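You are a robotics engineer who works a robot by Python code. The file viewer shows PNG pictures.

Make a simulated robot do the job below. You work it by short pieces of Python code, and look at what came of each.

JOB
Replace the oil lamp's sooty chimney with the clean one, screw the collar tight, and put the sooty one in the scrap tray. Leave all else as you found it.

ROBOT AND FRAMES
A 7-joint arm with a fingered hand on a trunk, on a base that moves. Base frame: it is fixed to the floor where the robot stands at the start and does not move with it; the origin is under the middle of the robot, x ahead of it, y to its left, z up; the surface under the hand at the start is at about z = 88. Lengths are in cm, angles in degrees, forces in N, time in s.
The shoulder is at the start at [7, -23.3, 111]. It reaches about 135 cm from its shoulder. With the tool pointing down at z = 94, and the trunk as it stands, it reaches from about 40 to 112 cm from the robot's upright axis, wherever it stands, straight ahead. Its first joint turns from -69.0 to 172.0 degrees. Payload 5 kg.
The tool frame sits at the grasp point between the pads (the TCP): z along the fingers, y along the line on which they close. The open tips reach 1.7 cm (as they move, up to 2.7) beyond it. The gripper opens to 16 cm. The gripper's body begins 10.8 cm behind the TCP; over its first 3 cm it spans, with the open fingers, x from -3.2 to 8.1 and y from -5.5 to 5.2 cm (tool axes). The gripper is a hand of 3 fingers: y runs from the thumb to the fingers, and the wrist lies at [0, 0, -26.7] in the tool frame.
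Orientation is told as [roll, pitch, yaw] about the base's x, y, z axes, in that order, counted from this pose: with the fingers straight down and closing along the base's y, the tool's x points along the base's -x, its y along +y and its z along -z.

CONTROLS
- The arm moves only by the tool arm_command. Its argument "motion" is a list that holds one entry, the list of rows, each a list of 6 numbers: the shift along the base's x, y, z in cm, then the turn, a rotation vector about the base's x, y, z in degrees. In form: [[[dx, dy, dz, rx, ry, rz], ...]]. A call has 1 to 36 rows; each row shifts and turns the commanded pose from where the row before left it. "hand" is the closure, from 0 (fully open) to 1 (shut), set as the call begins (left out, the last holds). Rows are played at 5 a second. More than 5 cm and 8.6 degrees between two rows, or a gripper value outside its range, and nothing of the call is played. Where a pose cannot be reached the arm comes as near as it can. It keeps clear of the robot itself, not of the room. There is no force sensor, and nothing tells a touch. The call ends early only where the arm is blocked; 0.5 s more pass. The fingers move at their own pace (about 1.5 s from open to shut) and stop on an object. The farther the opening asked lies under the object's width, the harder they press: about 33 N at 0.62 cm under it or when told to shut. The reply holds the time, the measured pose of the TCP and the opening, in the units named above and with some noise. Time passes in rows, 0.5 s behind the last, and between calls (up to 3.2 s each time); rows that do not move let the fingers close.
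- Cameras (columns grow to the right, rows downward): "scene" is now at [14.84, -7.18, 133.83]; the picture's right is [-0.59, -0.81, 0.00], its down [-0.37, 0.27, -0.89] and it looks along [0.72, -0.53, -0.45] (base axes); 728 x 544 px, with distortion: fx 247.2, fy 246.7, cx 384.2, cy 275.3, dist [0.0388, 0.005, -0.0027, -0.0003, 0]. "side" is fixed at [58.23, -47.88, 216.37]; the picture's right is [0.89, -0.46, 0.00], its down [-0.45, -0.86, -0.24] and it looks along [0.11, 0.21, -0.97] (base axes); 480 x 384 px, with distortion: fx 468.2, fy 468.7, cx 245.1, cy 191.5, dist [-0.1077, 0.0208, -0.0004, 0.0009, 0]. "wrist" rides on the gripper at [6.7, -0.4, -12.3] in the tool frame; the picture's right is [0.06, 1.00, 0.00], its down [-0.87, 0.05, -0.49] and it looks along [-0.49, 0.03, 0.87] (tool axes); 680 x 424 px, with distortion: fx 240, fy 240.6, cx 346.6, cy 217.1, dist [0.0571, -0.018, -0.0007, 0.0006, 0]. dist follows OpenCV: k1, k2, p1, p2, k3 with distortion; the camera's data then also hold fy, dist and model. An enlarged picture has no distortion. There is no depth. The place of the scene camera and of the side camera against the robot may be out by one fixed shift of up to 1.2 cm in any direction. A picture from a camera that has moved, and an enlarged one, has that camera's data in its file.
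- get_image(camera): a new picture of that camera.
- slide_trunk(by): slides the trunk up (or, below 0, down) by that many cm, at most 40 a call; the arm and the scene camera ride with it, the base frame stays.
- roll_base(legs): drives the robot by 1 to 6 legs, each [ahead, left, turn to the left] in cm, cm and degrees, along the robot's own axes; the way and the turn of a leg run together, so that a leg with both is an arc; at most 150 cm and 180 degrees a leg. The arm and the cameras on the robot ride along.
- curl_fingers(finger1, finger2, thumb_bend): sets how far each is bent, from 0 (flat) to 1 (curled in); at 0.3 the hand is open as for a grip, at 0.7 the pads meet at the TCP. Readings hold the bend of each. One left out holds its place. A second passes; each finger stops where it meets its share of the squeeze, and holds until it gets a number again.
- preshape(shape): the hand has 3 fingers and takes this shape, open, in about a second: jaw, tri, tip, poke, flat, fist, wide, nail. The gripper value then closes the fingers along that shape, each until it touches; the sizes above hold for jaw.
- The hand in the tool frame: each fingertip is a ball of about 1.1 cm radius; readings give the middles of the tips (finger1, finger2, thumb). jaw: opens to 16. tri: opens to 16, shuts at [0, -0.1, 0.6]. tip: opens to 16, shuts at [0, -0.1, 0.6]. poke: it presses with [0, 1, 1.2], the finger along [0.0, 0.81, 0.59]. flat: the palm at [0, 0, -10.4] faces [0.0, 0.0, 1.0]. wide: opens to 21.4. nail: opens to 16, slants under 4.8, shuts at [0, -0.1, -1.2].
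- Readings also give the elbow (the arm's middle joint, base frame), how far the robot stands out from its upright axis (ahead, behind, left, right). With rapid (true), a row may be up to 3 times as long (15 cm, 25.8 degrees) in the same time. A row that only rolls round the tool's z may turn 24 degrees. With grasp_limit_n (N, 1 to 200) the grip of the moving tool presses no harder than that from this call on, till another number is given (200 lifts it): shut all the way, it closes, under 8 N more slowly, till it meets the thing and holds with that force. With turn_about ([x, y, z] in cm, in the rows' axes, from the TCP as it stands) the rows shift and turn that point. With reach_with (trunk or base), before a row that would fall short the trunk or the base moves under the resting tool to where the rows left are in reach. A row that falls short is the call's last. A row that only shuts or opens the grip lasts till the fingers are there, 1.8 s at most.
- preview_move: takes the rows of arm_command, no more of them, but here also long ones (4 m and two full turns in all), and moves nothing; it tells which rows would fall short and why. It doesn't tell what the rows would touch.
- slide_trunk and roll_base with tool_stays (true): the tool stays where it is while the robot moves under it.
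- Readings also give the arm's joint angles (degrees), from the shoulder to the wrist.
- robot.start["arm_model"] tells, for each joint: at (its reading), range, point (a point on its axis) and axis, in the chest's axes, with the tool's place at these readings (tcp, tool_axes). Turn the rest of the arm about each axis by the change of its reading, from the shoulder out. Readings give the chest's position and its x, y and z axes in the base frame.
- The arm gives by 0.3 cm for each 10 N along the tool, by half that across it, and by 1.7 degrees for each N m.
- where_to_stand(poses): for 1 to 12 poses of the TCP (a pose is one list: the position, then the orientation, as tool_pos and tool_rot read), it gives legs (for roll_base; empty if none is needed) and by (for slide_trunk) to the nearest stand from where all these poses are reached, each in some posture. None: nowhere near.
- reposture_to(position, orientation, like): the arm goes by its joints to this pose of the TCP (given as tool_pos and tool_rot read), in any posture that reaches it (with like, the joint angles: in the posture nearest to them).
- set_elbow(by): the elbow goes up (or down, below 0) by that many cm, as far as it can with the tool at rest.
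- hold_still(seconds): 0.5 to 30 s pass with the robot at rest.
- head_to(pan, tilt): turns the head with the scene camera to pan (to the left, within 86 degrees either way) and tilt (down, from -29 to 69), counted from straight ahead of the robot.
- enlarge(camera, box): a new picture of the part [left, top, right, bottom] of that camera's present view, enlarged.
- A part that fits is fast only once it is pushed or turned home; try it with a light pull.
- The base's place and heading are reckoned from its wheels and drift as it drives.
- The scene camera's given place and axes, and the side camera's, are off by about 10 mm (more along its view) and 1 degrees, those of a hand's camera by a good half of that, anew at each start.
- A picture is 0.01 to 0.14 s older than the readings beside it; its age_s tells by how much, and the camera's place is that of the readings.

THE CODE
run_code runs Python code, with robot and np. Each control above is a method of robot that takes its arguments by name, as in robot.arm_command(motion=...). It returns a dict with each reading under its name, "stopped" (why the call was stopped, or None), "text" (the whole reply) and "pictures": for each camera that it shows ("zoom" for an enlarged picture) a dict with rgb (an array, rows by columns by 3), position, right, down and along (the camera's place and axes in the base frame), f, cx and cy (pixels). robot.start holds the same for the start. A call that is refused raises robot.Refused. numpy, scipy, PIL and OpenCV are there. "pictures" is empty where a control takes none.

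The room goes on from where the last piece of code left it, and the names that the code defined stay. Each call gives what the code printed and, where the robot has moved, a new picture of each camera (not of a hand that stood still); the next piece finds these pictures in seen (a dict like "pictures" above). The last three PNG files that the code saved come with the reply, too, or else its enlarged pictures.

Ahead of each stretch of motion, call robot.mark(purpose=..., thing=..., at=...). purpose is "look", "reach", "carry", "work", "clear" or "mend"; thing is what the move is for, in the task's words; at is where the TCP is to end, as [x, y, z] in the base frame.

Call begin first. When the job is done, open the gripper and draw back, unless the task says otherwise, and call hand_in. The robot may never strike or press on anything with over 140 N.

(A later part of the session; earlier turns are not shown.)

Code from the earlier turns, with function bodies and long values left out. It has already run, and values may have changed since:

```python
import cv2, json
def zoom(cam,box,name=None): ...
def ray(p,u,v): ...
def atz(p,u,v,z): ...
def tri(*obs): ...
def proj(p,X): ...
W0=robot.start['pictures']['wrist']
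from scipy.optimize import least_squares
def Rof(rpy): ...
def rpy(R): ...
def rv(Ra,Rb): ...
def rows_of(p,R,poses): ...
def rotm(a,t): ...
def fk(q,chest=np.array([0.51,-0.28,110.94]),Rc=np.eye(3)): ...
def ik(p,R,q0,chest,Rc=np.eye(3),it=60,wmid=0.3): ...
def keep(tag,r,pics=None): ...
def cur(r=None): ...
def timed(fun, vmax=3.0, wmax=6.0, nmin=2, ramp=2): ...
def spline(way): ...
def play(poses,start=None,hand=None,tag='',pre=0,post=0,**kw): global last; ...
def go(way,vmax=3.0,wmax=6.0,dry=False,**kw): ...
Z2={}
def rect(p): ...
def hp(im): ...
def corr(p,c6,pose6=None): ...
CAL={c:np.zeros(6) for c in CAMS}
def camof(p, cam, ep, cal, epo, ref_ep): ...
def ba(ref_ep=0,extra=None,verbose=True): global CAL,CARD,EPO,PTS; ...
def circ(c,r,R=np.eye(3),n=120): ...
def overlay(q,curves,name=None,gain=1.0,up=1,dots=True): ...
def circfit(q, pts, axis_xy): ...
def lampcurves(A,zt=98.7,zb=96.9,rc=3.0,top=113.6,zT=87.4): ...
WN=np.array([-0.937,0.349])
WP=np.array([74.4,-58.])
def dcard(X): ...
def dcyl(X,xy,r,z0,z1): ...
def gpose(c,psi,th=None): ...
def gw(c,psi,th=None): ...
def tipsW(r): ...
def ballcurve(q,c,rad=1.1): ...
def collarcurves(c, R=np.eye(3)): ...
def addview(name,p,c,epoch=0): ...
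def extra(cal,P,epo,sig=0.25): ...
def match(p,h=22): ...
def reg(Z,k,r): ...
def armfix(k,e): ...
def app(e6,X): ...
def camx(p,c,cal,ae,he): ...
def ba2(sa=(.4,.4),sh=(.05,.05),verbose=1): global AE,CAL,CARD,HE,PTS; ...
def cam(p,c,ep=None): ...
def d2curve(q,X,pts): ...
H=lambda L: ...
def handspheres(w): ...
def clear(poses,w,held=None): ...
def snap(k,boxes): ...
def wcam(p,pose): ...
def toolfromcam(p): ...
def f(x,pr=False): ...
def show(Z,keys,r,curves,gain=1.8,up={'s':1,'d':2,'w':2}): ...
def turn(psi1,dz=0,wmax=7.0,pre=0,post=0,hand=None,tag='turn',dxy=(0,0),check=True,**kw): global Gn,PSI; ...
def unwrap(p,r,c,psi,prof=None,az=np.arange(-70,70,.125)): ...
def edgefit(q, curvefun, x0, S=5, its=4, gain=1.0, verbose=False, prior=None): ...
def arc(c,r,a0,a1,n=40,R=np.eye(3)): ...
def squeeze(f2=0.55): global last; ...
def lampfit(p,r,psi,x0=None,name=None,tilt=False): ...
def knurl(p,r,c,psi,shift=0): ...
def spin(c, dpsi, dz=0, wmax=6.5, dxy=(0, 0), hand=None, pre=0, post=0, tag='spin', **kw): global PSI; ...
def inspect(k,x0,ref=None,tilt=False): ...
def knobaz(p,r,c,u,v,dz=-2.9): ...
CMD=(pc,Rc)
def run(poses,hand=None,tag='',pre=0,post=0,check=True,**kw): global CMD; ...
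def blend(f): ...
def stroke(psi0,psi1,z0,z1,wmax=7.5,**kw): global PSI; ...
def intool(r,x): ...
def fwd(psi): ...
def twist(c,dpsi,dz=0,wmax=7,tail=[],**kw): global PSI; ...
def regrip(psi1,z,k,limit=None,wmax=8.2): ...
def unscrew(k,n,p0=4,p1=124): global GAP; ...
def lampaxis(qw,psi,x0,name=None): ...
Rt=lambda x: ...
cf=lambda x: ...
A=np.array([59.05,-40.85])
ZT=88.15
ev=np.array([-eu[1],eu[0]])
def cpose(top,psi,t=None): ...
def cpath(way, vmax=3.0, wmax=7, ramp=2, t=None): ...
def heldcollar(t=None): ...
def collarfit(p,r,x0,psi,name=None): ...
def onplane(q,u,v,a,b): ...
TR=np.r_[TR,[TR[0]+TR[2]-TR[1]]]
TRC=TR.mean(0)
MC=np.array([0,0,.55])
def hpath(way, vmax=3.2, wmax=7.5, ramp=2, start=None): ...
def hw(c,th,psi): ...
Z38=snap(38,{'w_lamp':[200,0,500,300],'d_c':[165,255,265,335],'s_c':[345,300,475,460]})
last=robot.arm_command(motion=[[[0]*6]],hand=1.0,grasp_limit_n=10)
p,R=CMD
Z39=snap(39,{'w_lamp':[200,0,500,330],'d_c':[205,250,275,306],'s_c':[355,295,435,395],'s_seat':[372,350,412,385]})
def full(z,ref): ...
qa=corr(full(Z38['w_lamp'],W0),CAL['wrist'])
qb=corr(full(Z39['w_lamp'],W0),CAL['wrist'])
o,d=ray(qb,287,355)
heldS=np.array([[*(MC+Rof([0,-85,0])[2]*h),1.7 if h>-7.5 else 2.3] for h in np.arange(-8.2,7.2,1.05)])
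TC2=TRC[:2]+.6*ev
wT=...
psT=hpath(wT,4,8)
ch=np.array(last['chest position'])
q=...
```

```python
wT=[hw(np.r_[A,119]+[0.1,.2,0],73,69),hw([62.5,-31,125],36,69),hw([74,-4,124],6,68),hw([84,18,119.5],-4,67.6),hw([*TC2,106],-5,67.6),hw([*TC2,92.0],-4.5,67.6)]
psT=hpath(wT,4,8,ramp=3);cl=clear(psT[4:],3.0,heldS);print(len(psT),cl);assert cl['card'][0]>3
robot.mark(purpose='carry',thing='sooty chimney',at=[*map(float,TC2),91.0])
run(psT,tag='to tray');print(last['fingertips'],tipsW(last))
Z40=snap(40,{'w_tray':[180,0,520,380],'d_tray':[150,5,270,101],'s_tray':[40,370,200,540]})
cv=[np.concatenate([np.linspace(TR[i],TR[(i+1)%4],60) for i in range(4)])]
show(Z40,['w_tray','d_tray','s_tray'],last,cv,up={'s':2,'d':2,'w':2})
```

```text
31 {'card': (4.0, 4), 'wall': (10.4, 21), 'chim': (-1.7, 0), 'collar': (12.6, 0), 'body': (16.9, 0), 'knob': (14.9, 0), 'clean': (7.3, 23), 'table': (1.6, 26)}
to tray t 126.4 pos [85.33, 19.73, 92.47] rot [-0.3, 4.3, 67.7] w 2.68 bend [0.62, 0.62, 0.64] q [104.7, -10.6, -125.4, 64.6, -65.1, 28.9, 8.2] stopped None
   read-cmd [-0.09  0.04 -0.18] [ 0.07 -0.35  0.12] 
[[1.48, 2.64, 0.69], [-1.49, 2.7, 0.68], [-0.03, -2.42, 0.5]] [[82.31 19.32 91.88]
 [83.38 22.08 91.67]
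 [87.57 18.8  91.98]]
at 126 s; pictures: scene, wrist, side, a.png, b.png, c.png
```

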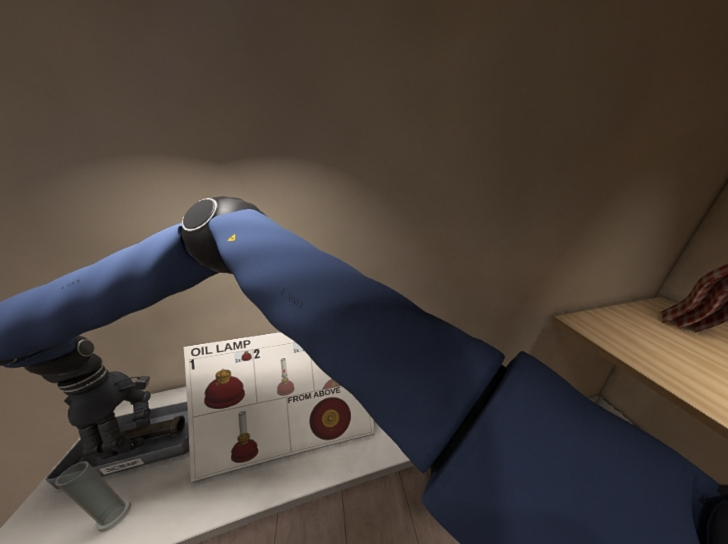

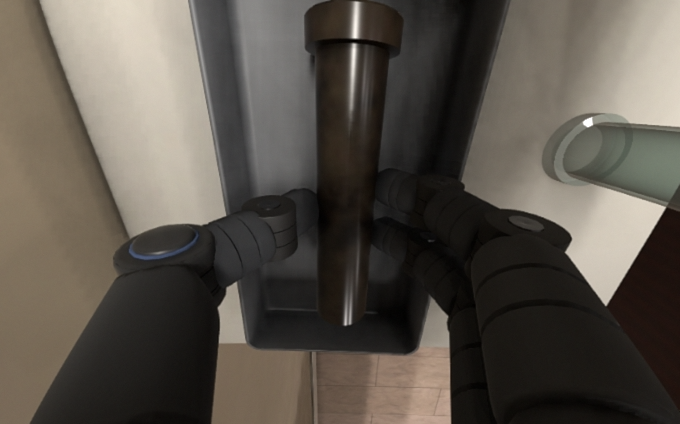

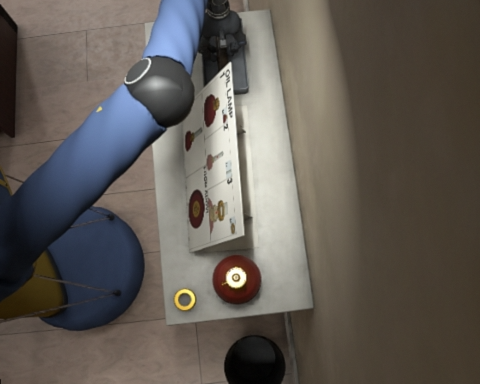

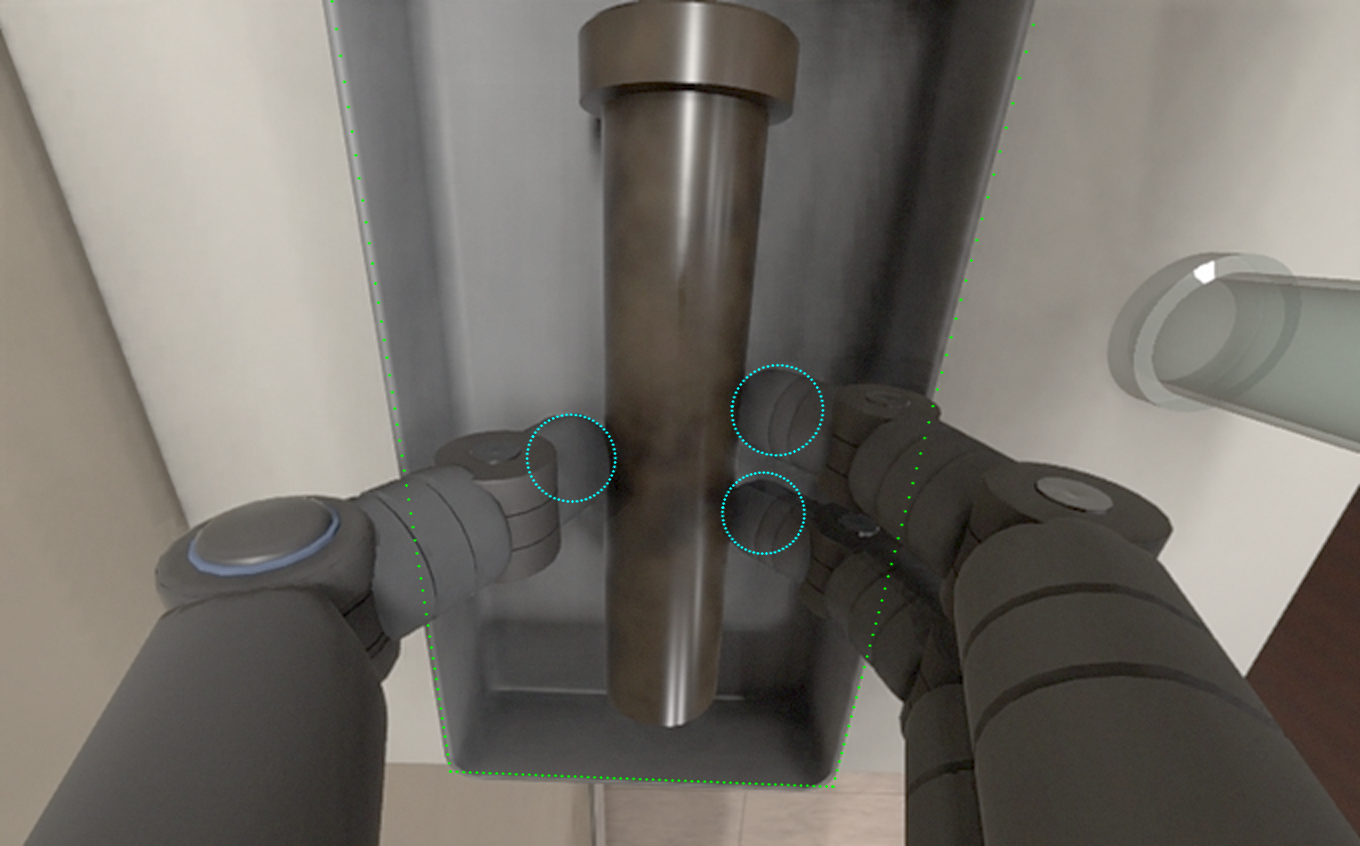

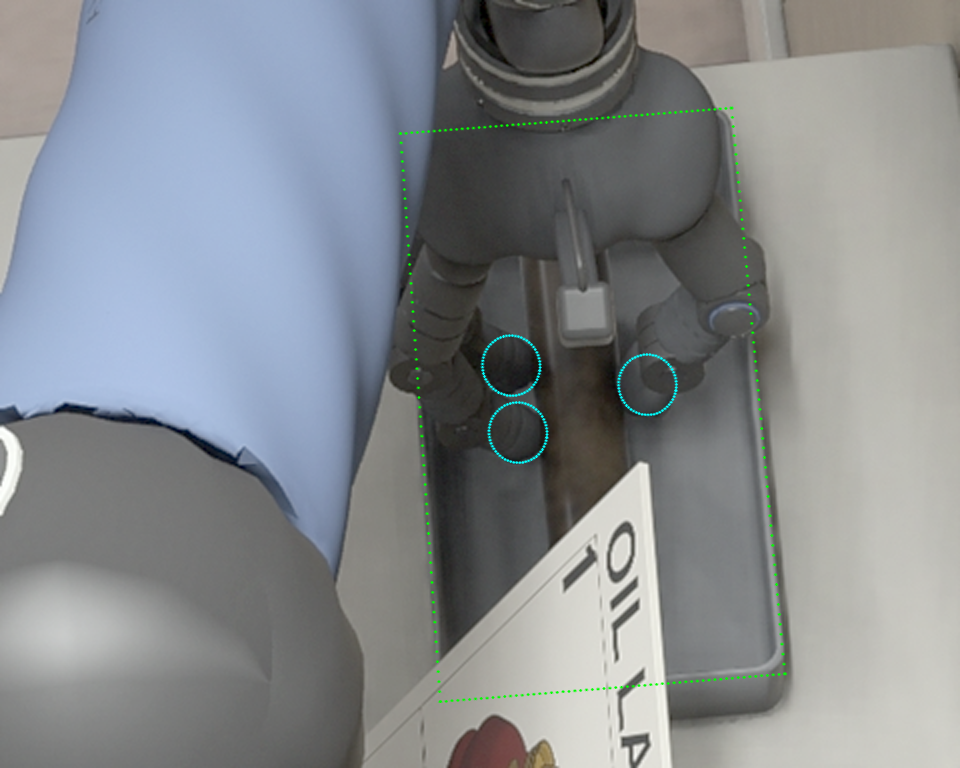

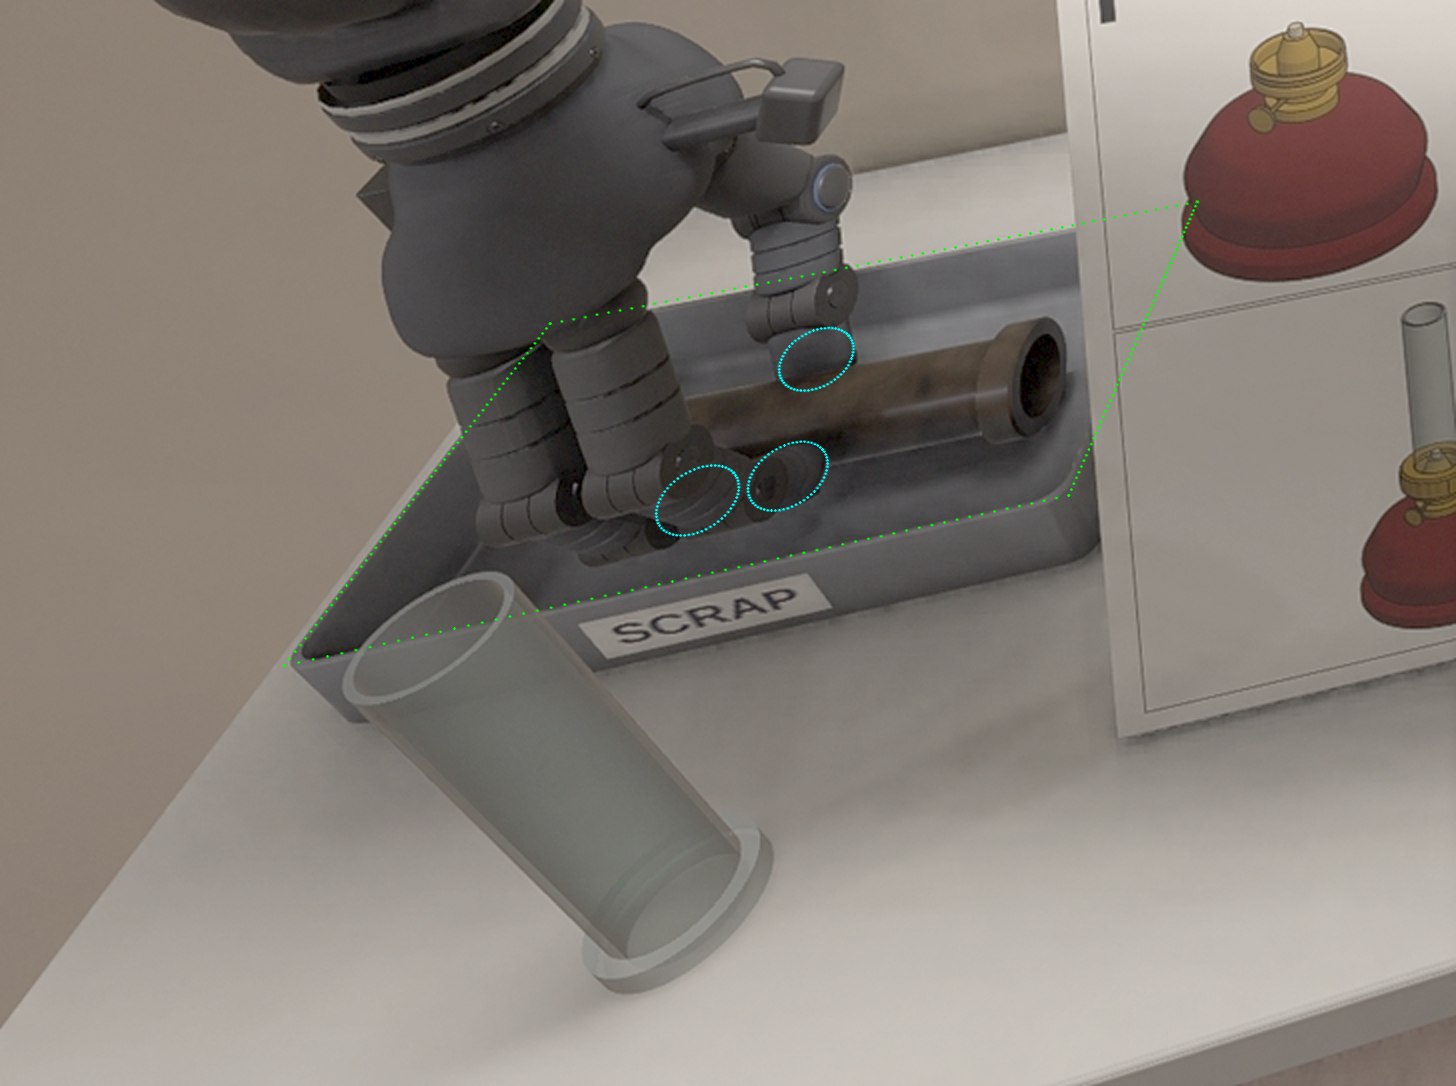

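```python
r40=last;Z40['w_clean']=zoom('wrist',[525,90,680,220]);Z40['s_clean']=zoom('scene',[35,450,155,540]);reg(Z40,40,last)
qw=wcam(Z40['w_tray'],cur());qd=cam(Z2['d_clean'],'side')
for z in (88.2,88.5,88.8,89.1): print(z,[((atz(qw,u/2,v/2,z)[:2]-TR[0][:2])@ev).round(2) for u,v in((520,692),(735,697))],[((atz(qd,u,v,z)[:2]-TR[0][:2])@ev).round(2) for u,v in((290,78),(400,69))])
qs=cam(Z40['s_tray'],'scene');print('flange end centre',tri((qs,1039/2,378/2),(qw,690/2,40/2)))
qc=wcam(Z40['w_clean'],cur());q2=cam(Z40['s_clean'],'scene');q3=cam(Z2['d_clean'],'side')
CL=np.array([70.0,22.25])
for q,n in ((qc,'a'),(q2,'b'),(q3,'c')): overlay(q,[circ([*CL,ZT],2.15),circ([*CL,ZT+1],2.15),circ([*CL,ZT+15.75],1.7)],n+'.png',1.3,2)
```

```text
88.2 [np.float64(0.24), np.float64(0.24)] [np.float64(-0.34), np.float64(-0.55)]
88.5 [np.float64(-0.07), np.float64(-0.07)] [np.float64(-0.53), np.float64(-0.74)]
88.8 [np.float64(-0.37), np.float64(-0.37)] [np.float64(-0.73), np.float64(-0.94)]
89.1 [np.float64(-0.68), np.float64(-0.68)] [np.float64(-0.93), np.float64(-1.13)]
flange end centre (array([81.91, 11.59, 91.31]), array([0.09, 0.09]))
at 126 s; pictures: a.png, b.png, c.png
```

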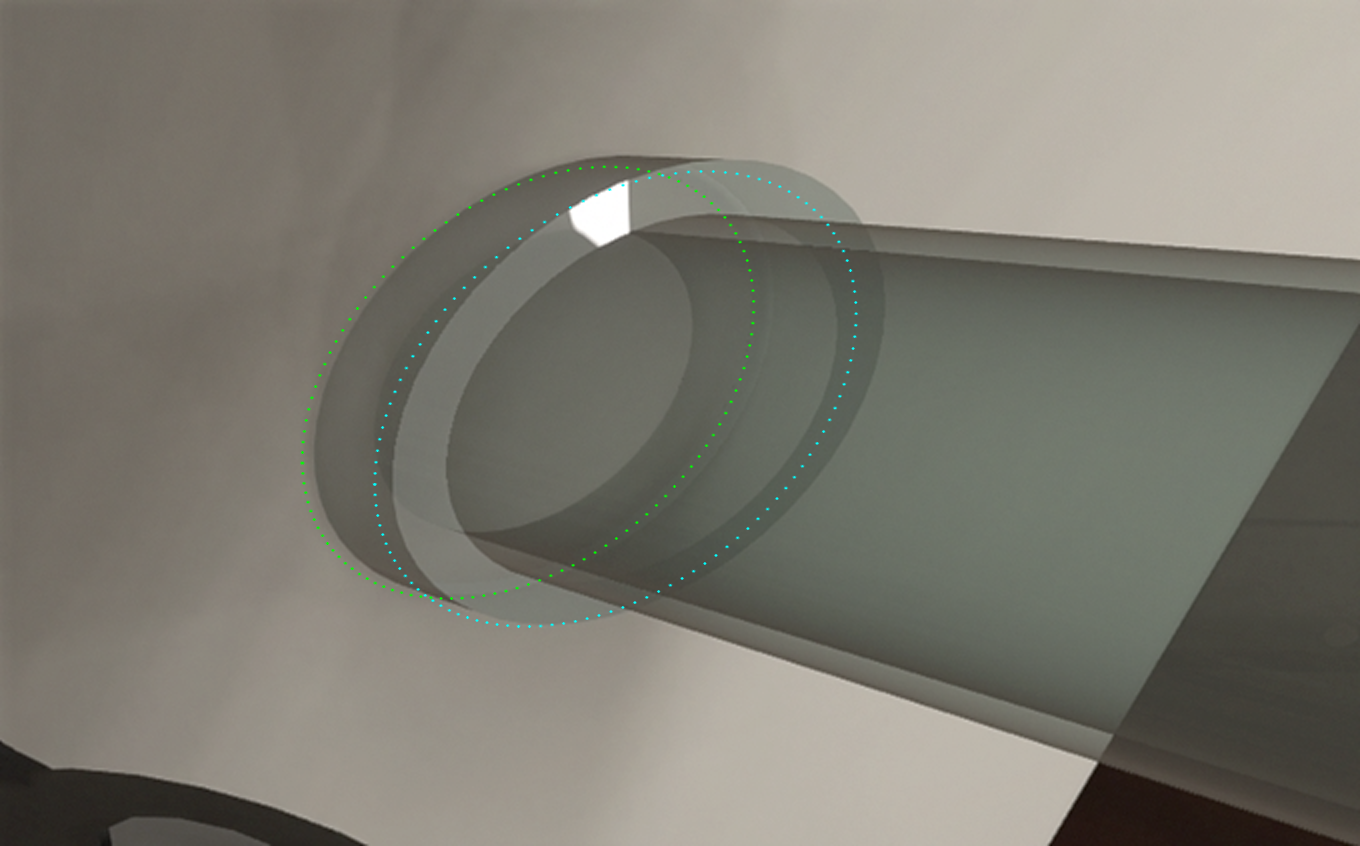

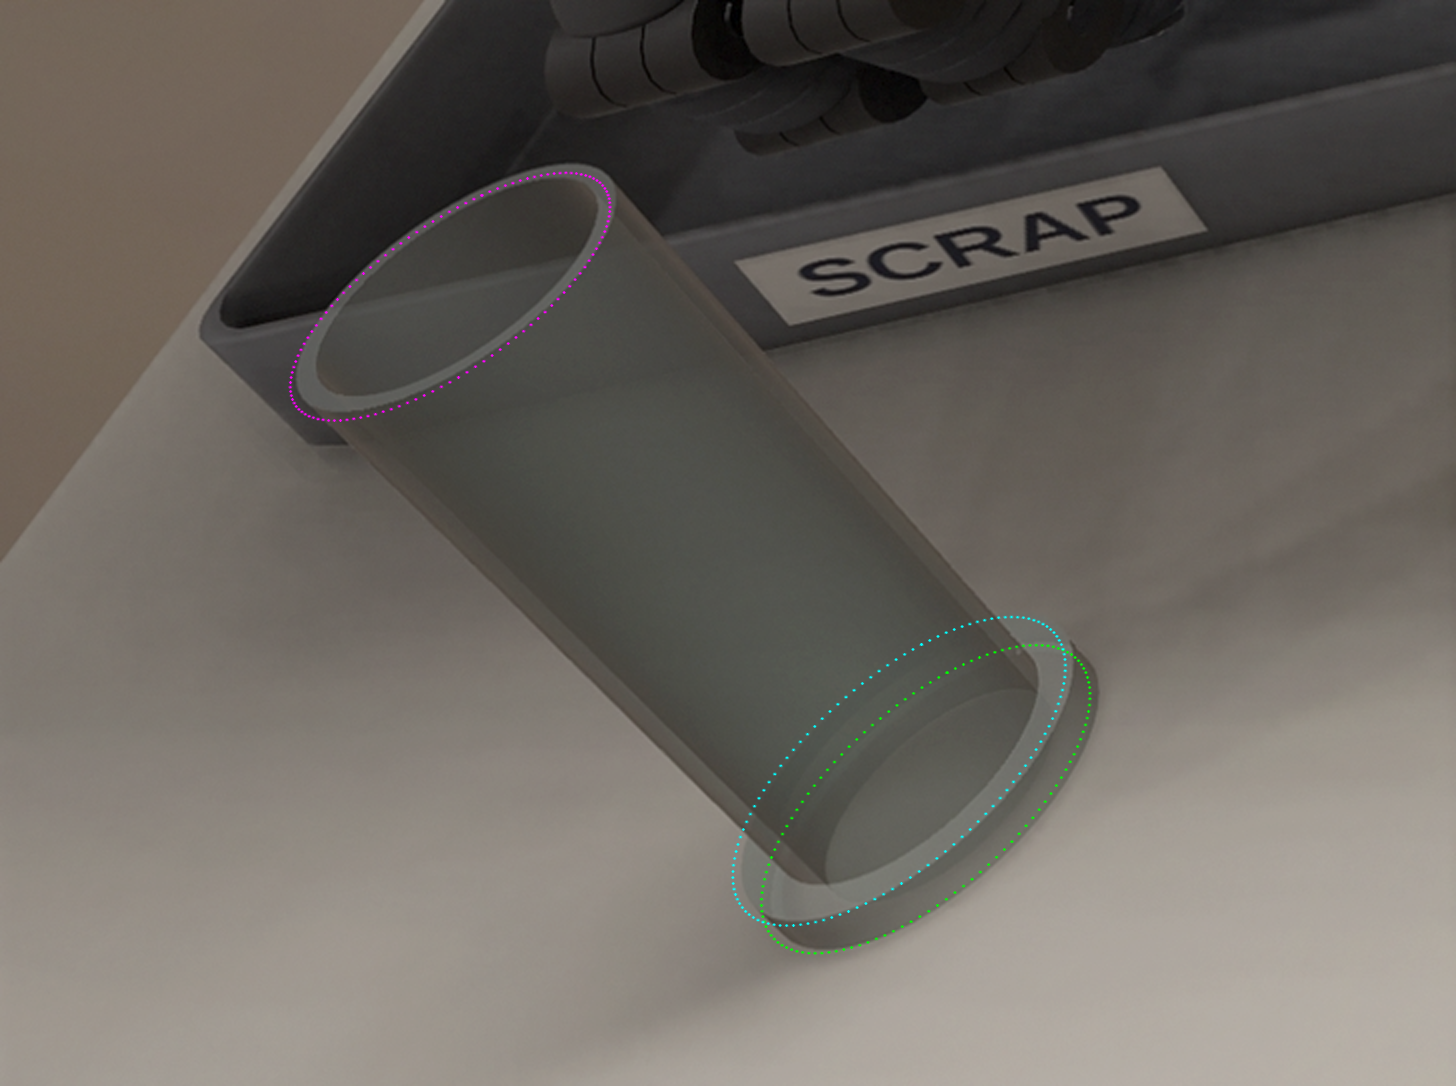

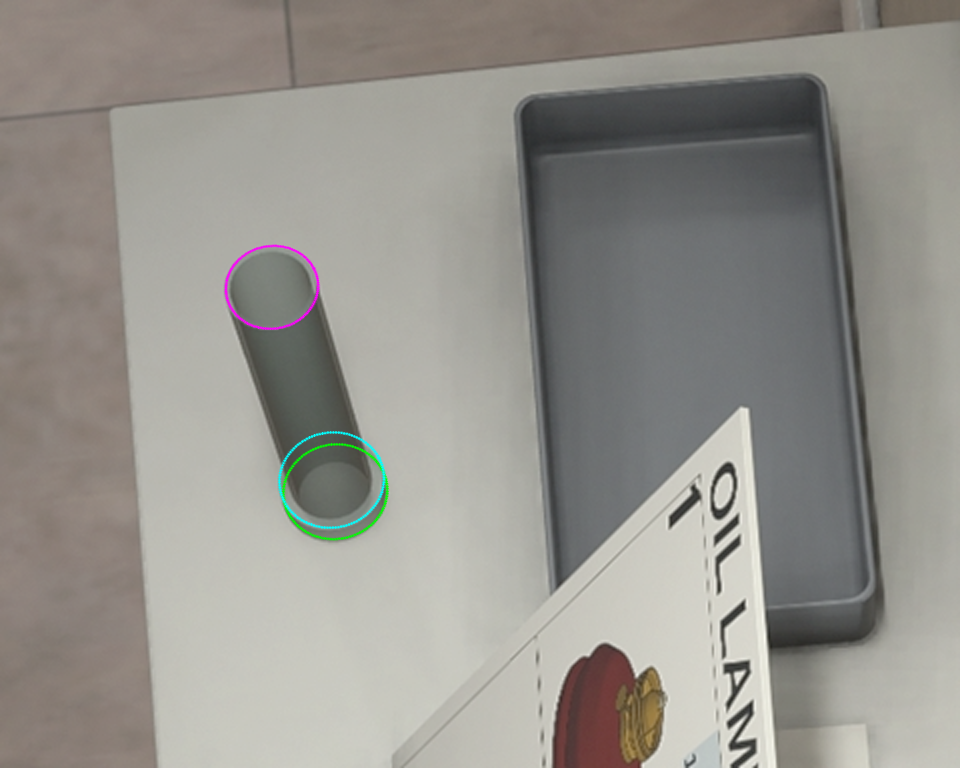

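```python
CLEAN=np.array([69.98,22.2]);BIAS=np.array([-0.03,0.05,-0.15])
dn=hpath([hw([*TC2,90.72],-6.5,67.6)],.6,3)
THC=65;gc=np.r_[CLEAN,96.6]
wC1=[hw([*TC2,97],-5,67),hw([82,21,105],8,60),hw([74.5,22.8,109],36,48),hw([70.2,22.3,107.5],57,43)]
wC2=[hw([*CLEAN,102],64,42),hw(gc,THC,42)]
p1=hpath(wC1,3.2,8,start=dn[-1]);p2=hpath(wC2,2.5,6,start=p1[-1])
print(len(p1),clear(p1,4.6));print(len(p2),clear(p2,7.5))
heldC=np.array([[*(MC+Rof([0,-THC,0])[2]*h),1.7 if h>-7.5 else 2.3] for h in np.arange(-8.2,7.2,1.05)])
wL=[hw(gc+[0,0,5],THC,43),hw([68,14,110],THC,58),hw([62,-8,115],THC,78),hw([56.5,-28,115.5],THC,78),hw([57.3,-38.5,114.5],THC,72),hw([*A,112],THC,69)]
p3=hpath(wL,4,8,start=p2[-1]);print(len(p3),clear(p3,3,heldC))
print(robot.preview_move(motion=[rows_of(*CMD,dn[-1:]+p1[1::2]+p1[-1:]+p2[1::2]+p2[-1:]+p3[1::2]+p3[-1:])])['text'])
```

```text
14 {'card': (6.8, 4), 'wall': (9.7, 2), 'chim': (41.3, 13), 'collar': (44.8, 13), 'body': (44.9, 13), 'knob': (47.8, 13), 'clean': (1.7, 13), 'table': (2.4, 0)}
7 {'card': (4.2, 6), 'wall': (25.7, 0), 'chim': (39.7, 4), 'collar': (39.4, 6), 'body': (37.5, 6), 'knob': (41.7, 6), 'clean': (1.9, 1), 'table': (5.9, 6)}
22 {'card': (1.1, 17), 'wall': (14.0, 21), 'chim': (-3.9, 21), 'collar': (2.0, 21), 'body': (6.2, 21), 'knob': (4.7, 21), 'clean': (-4.0, 1), 'table': (-0.6, 0)}
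every row is in reach
fingertips at the last pose, as now bent (base frame): [[56.4, -40.4, 110.5], [56.8, -39.3, 113.3], [61.3, -41.8, 112.0]]
at 126 s; pictures: scene, wrist, side
```

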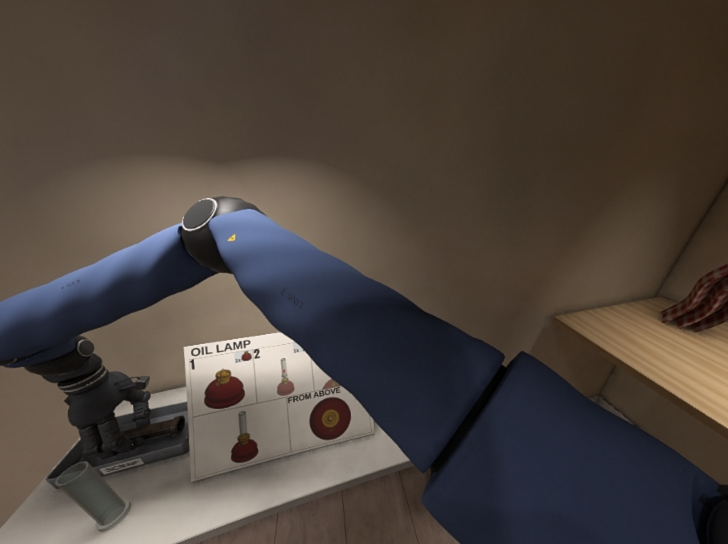

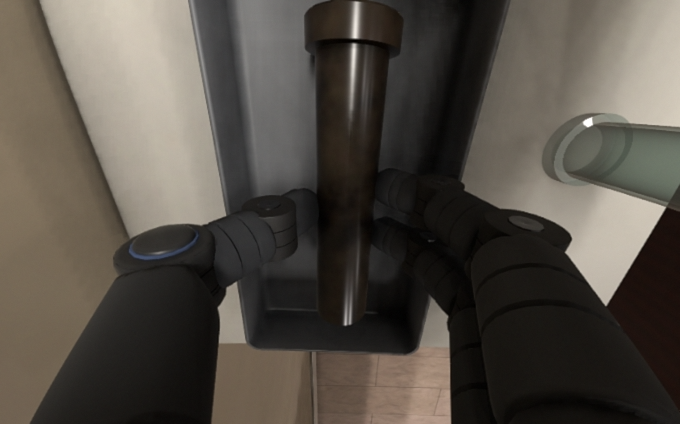

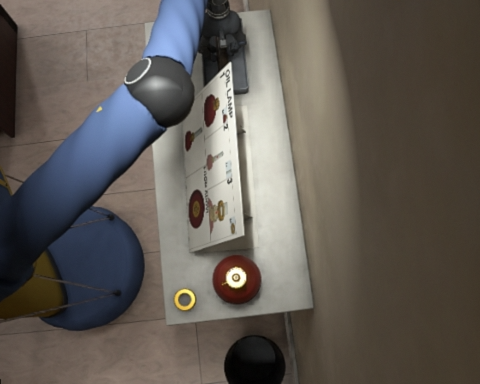

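```python
robot.mark(purpose='carry',thing='sooty chimney',at=[*map(float,TC2),91.3])
run(dn,tag='lay');print(tipsW(last));Z41=snap(41,{'s_tray':[40,370,200,540]});overlay(Z41['s_tray'],[],'c.png',1.8,1)
wC1=[hw([*TC2,97],-5,67),hw([82,21,105.5],8,60),hw([74.5,22.8,110],36,48),hw([70.2,22.3,108.5],57,43)]
p1=hpath(wC1,3.2,8);print(clear(p1,4.6))
robot.mark(purpose='reach',thing='clean chimney',at=list(map(float,hw(gc,THC,42)[0])))
run(p1,hand=0.715,pre=3,tag='over clean');print(tipsW(last))
Z42=snap(42,{'w_clean':[230,0,470,260],'s_tray':[20,370,200,544],'d_tray':[130,5,270,117]})
show(Z42,['w_clean','s_tray'],last,[circ([*CLEAN,ZT+15.75],1.7),circ([*CLEAN,ZT],2.15)],up={'s':2,'d':2,'w':2},gain=1.4)
```

```text
lay t 127.6 pos [85.61, 19.67, 91.21] rot [-0.3, 6.1, 67.8] w 2.68 bend [0.62, 0.62, 0.64] q [103.7, -12.5, -127.1, 61.7, -66.3, 30.4, 6.7] stopped None
   read-cmd [ 0.08 -0.06 -0.21] [ 0.26 -0.43  0.23] 
[[82.58 19.23 90.67]
 [83.65 21.99 90.36]
 [87.84 18.73 90.72]]
{'card': (6.8, 4), 'wall': (9.7, 2), 'chim': (41.5, 13), 'collar': (45.3, 13), 'body': (45.5, 13), 'knob': (48.3, 13), 'clean': (2.6, 13), 'table': (2.4, 0)}
over clean t 132.4 pos [69.69, 21.85, 108.79] rot [-0.1, -57.2, 42.7] w 4.72 bend [0.58, 0.59, 0.58] q [103.8, 19.1, -107.8, 125.9, -38.1, -45.9, 48.4] stopped None
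   read-cmd [-0.2  -0.09 -0.16] [ 0.1  -0.18 -0.38] 
[[ 67.13  24.14 107.17]
 [ 68.37  25.13 109.67]
 [ 72.39  19.54 108.49]]
at 132 s; pictures: scene, wrist, side, c.png, a.png, b.png
```

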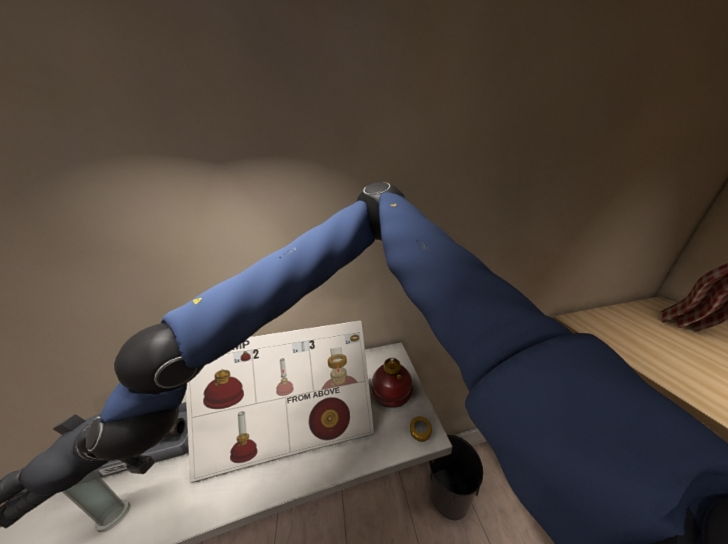

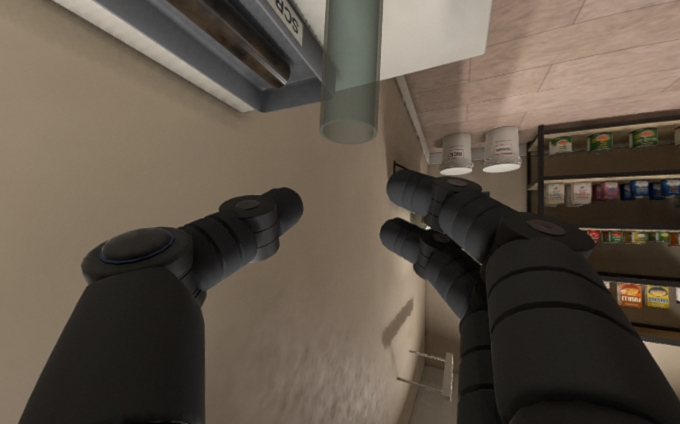

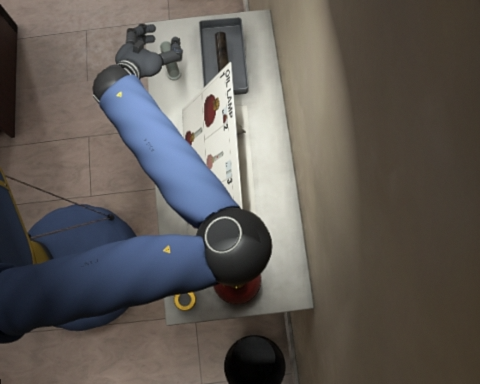

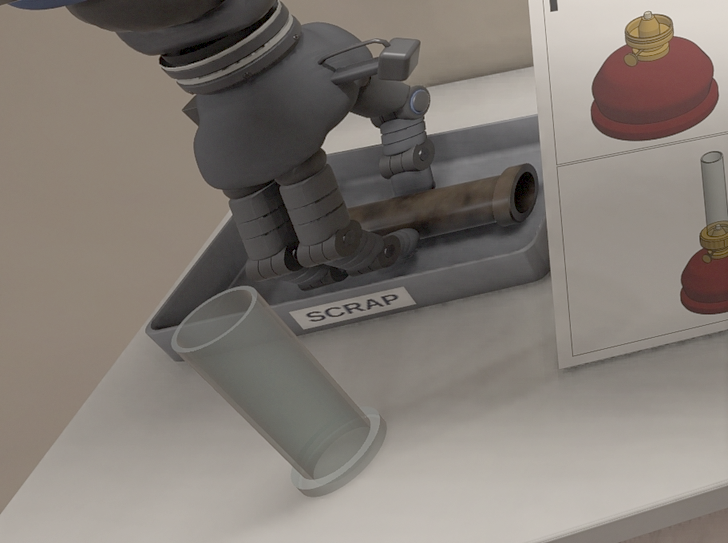

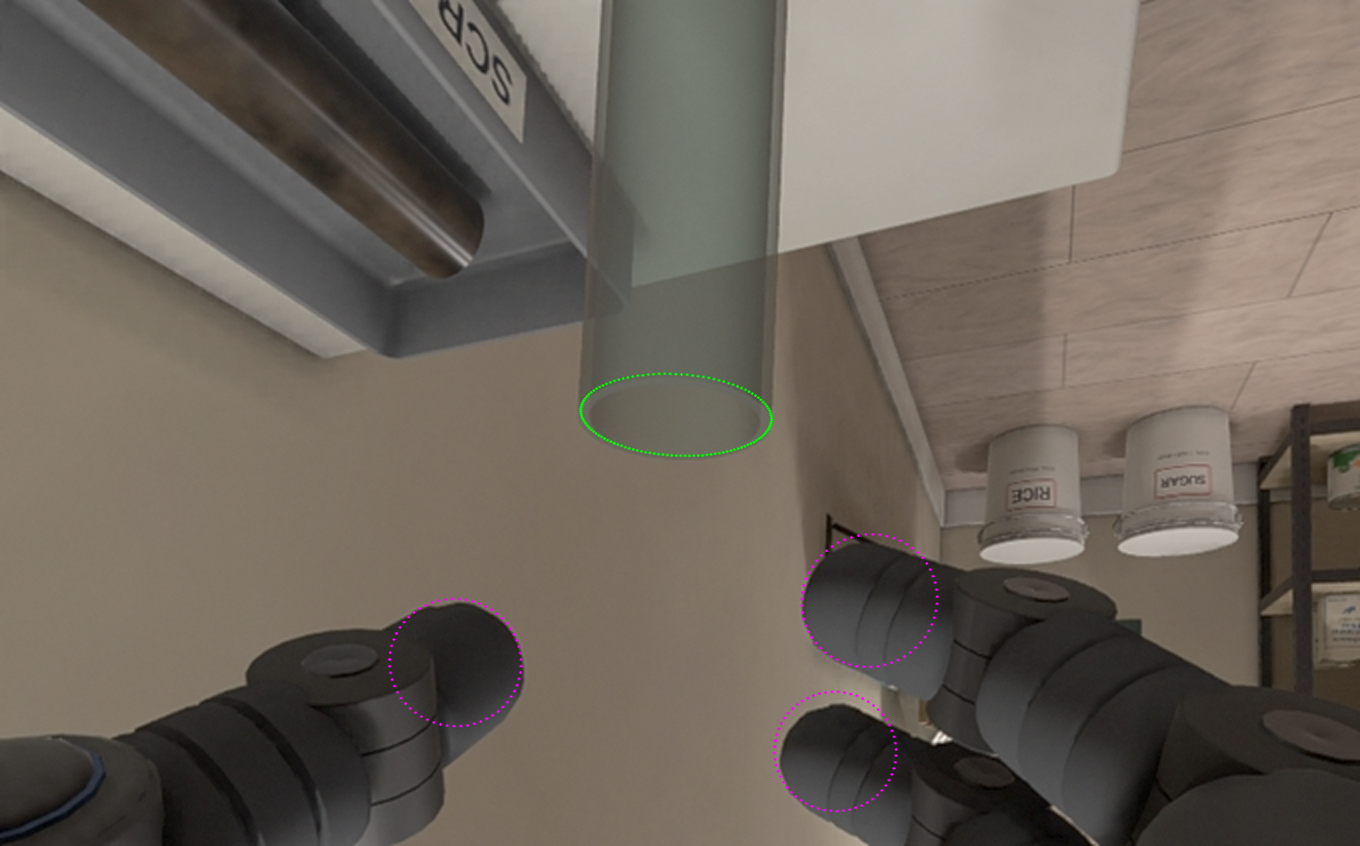

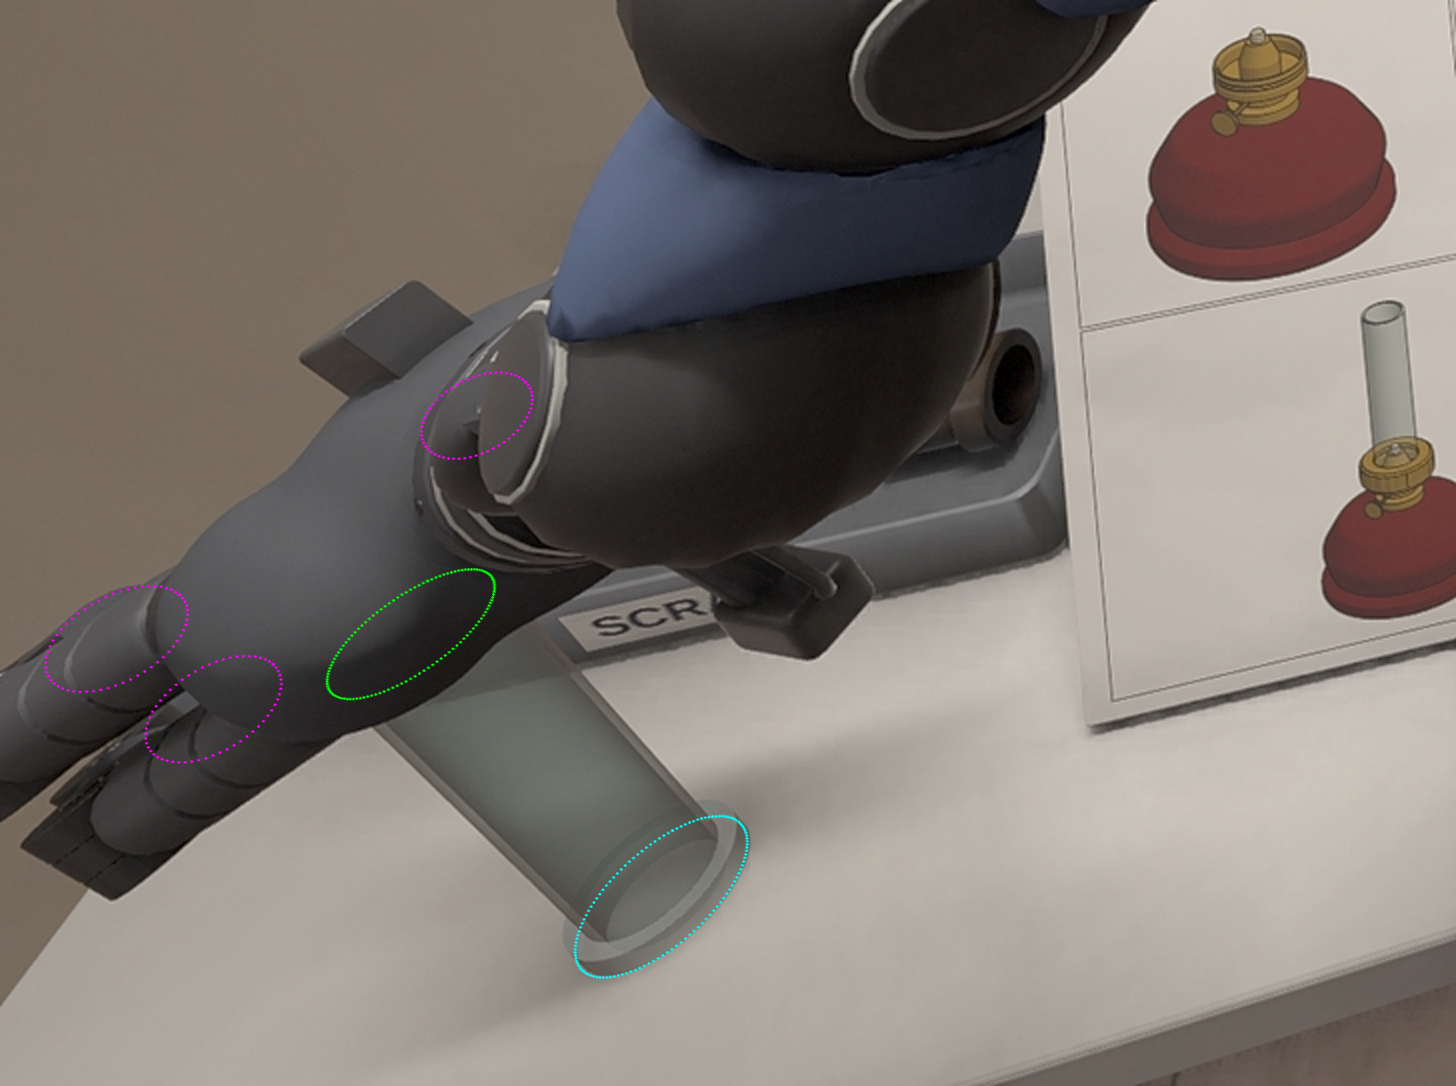

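```python
BIAS=np.array([-0.15,-0.06,-0.16])
wC2=[hw([*CLEAN,102.5],64,42),hw(gc,THC,42)];p2=hpath(wC2,2.5,6)
run(p2,hand=0.58,tag='at clean');T=tipsW(last);print(T,(T[0]+T[1])/4+T[2]/2)
Z43=snap(43,{'w_clean':[230,0,470,380],'d_c':[140,25,210,95],'w_fl':[290,10,420,110]})
show(Z43,['w_clean','d_c'],last,[circ([*CLEAN,ZT+15.75],1.7),circ([*CLEAN,ZT],2.15)],up={'s':2,'d':2,'w':2},gain=1.4)
```

```text
at clean t 134.3 pos [69.82, 21.84, 96.85] rot [-0.3, -65.1, 41.7] w 6.75 bend [0.53, 0.53, 0.53] q [89.9, 20.6, -120.1, 123.0, 4.3, -58.3, 9.5] stopped None
   read-cmd [ 0.06 -0.09 -0.14] [-0.03 -0.16 -0.57] 
[[66.87 25.04 95.21]
 [67.71 25.93 97.97]
 [73.23 18.65 96.63]] [70.26 22.07 96.61]
at 134 s; pictures: scene, wrist, side, a.png, b.png
```

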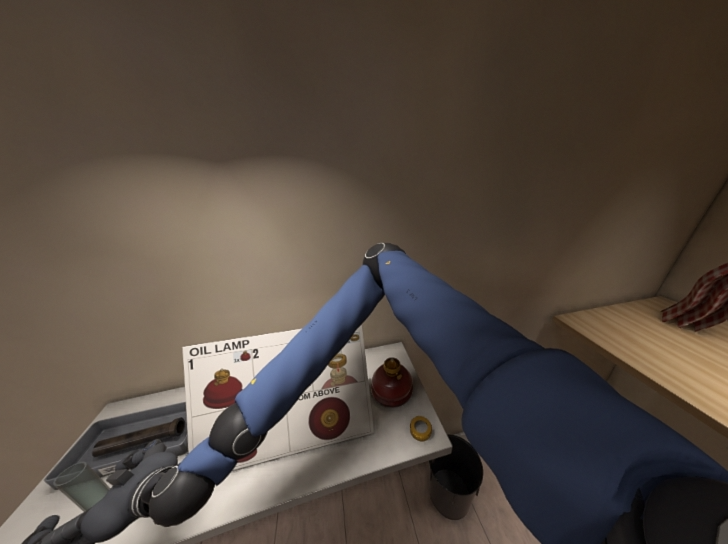

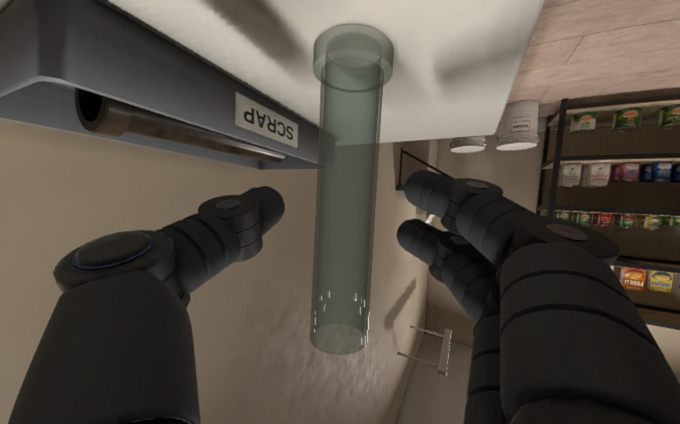

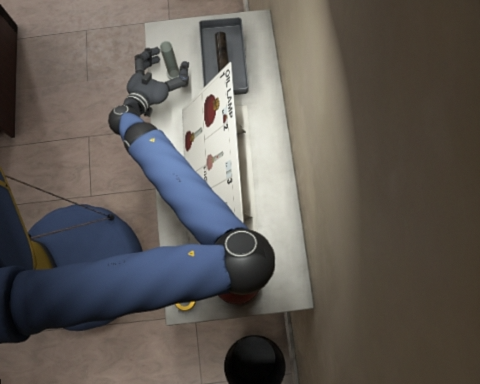

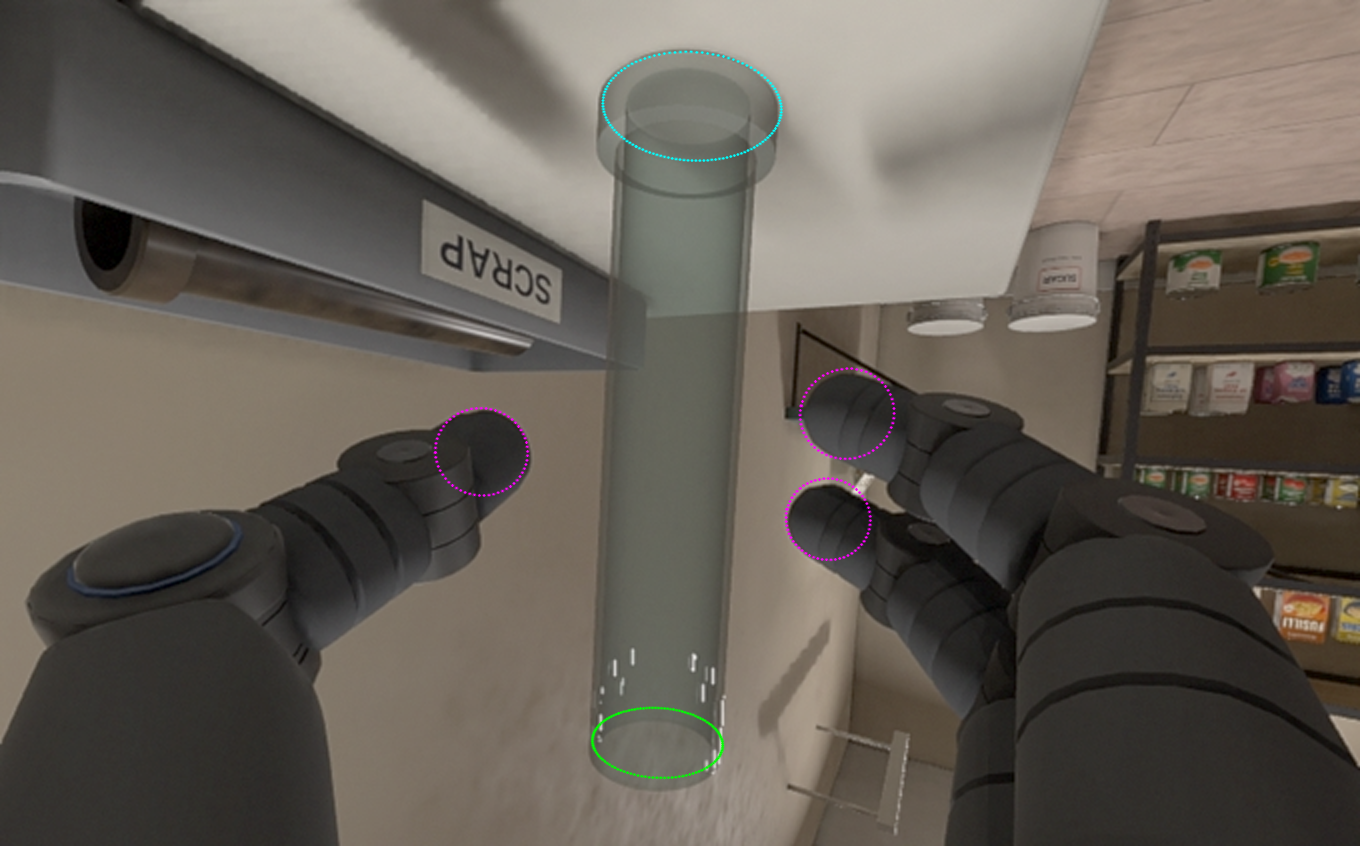

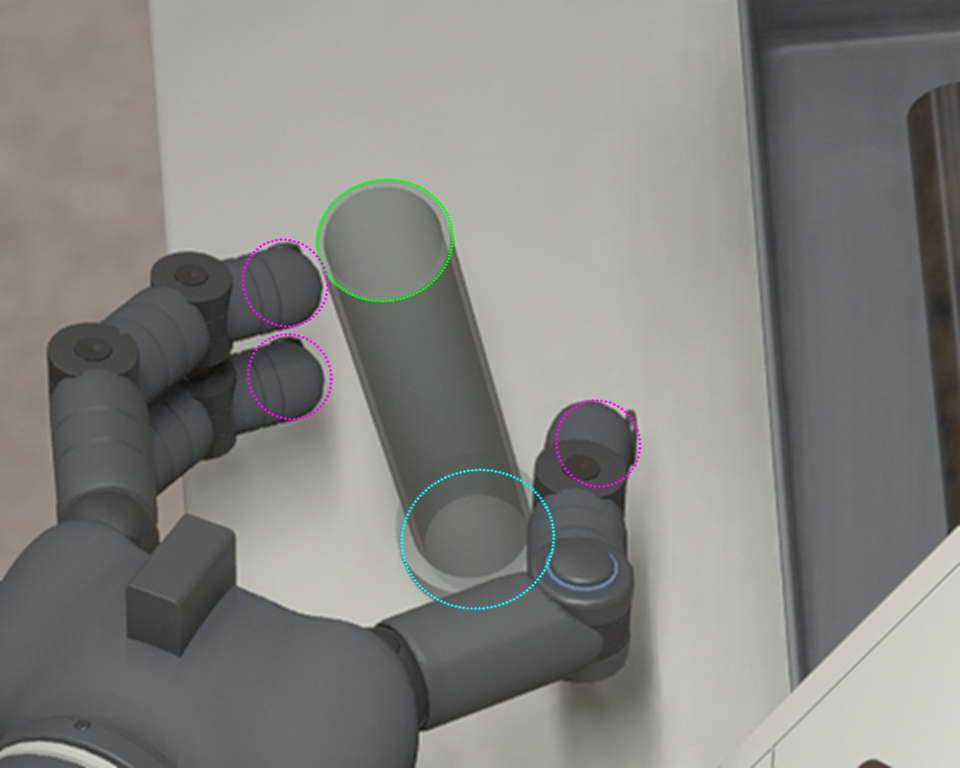

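```python
run([(CMD[0]+[-.1,.1,0],CMD[1])],hand=1.0,grasp_limit_n=10,post=6,check=False,tag='grip clean');print(last['fingertips'])
BXC={'w_fl':[290,10,420,110],'w_top':[280,295,400,370],'w_all':[230,0,470,380]}
Z44=snap(44,BXC)
def chimfit(Z,r,x0,psi,names=None,free=False):
    # x: foot centre, tilt (2); radii and lengths of the chimney
    qf=wcam(Z['w_fl'],cur(r));qt=wcam(Z['w_top'],cur(r));m=180+psi
    def cf1(x): R=Rt(x);return [arc(x[:3],RF,m-80,m+80,60,R),arc(x[:3]+HF*R[:,2],RF,m+115,m+245,50,R)]
    def cf2(x): R=Rt(x);return [arc(x[:3]+LC*R[:,2],RC,m-85,m+85,60,R)]
    x=np.array(x0,float)
    for S in (16,10,5,3):
        obs=[]
        for q,cf in ((qf,cf1),(qt,cf2)):
            im=cv2.GaussianBlur(np.log(q['rgb'].astype(np.float32)+12),(0,0),1.2)
            for j,X in enumerate(cf(x)):
                uv=proj(q,X);t=np.gradient(uv,axis=0);n=np.c_[-t[:,1],t[:,0]];n/=np.linalg.norm(n,axis=1)[:,None]
                ss=np.arange(-S,S+.01,.25);P=(uv[:,None]+n[:,None]*ss[None,:,None]).astype(np.float32)
                v=cv2.remap(im,P[...,0],P[...,1],cv2.INTER_CUBIC,borderMode=cv2.BORDER_REPLICATE);g=cv2.GaussianBlur(np.linalg.norm(np.gradient(v,axis=1),axis=2),(1,7),0);k=g.argmax(1)
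                obs.append((q,cf,j,uv+n*ss[k][:,None],n,((k>0)&(k<len(ss)-1))*1.))
        s=least_squares(lambda x:np.concatenate([((proj(q,cf(x)[j])-P)*n).sum(1)*w for q,cf,j,P,n,w in obs]),x,loss='cauchy',f_scale=.7);x=s.x
    if names: overlay(qf,cf1(x),names[0],1.3,2);overlay(qt,cf2(x),names[1],1.3,2)
    print('chimney foot',x,'res',np.median(abs(s.fun)).round(2),'in tool',intool(r,x),cur(r)[1].T@Rt(x)[:,2]);return x
RF,HF,LC,RC=2.18,1.05,15.8,1.7
xc44=chimfit(Z44,last,[*CLEAN,ZT,0,0],42,('a.png','b.png'))
overlay(Z44['w_all'],[],'c.png',1.3,2);
```

```text
grip clean t 136.2 pos [69.63, 22.05, 96.83] rot [-0.3, -65.1, 41.7] w 3.09 bend [0.62, 0.63, 0.62] q [89.7, 20.4, -120.0, 122.9, 4.2, -58.5, 9.5] stopped None
   read-cmd [-0.03  0.02 -0.16] [-0.03 -0.16 -0.57] 
[[1.54, 2.62, 0.61], [-1.56, 2.44, 0.74], [0.03, -2.94, 0.54]]
chimney foot [70.04 22.2  88.19  0.03 -0.67] res 0.29 in tool [ 7.67 -0.14  4.01] [-0.9   0.01 -0.43]
at 136 s; pictures: scene, wrist, side, a.png, b.png, c.png
```

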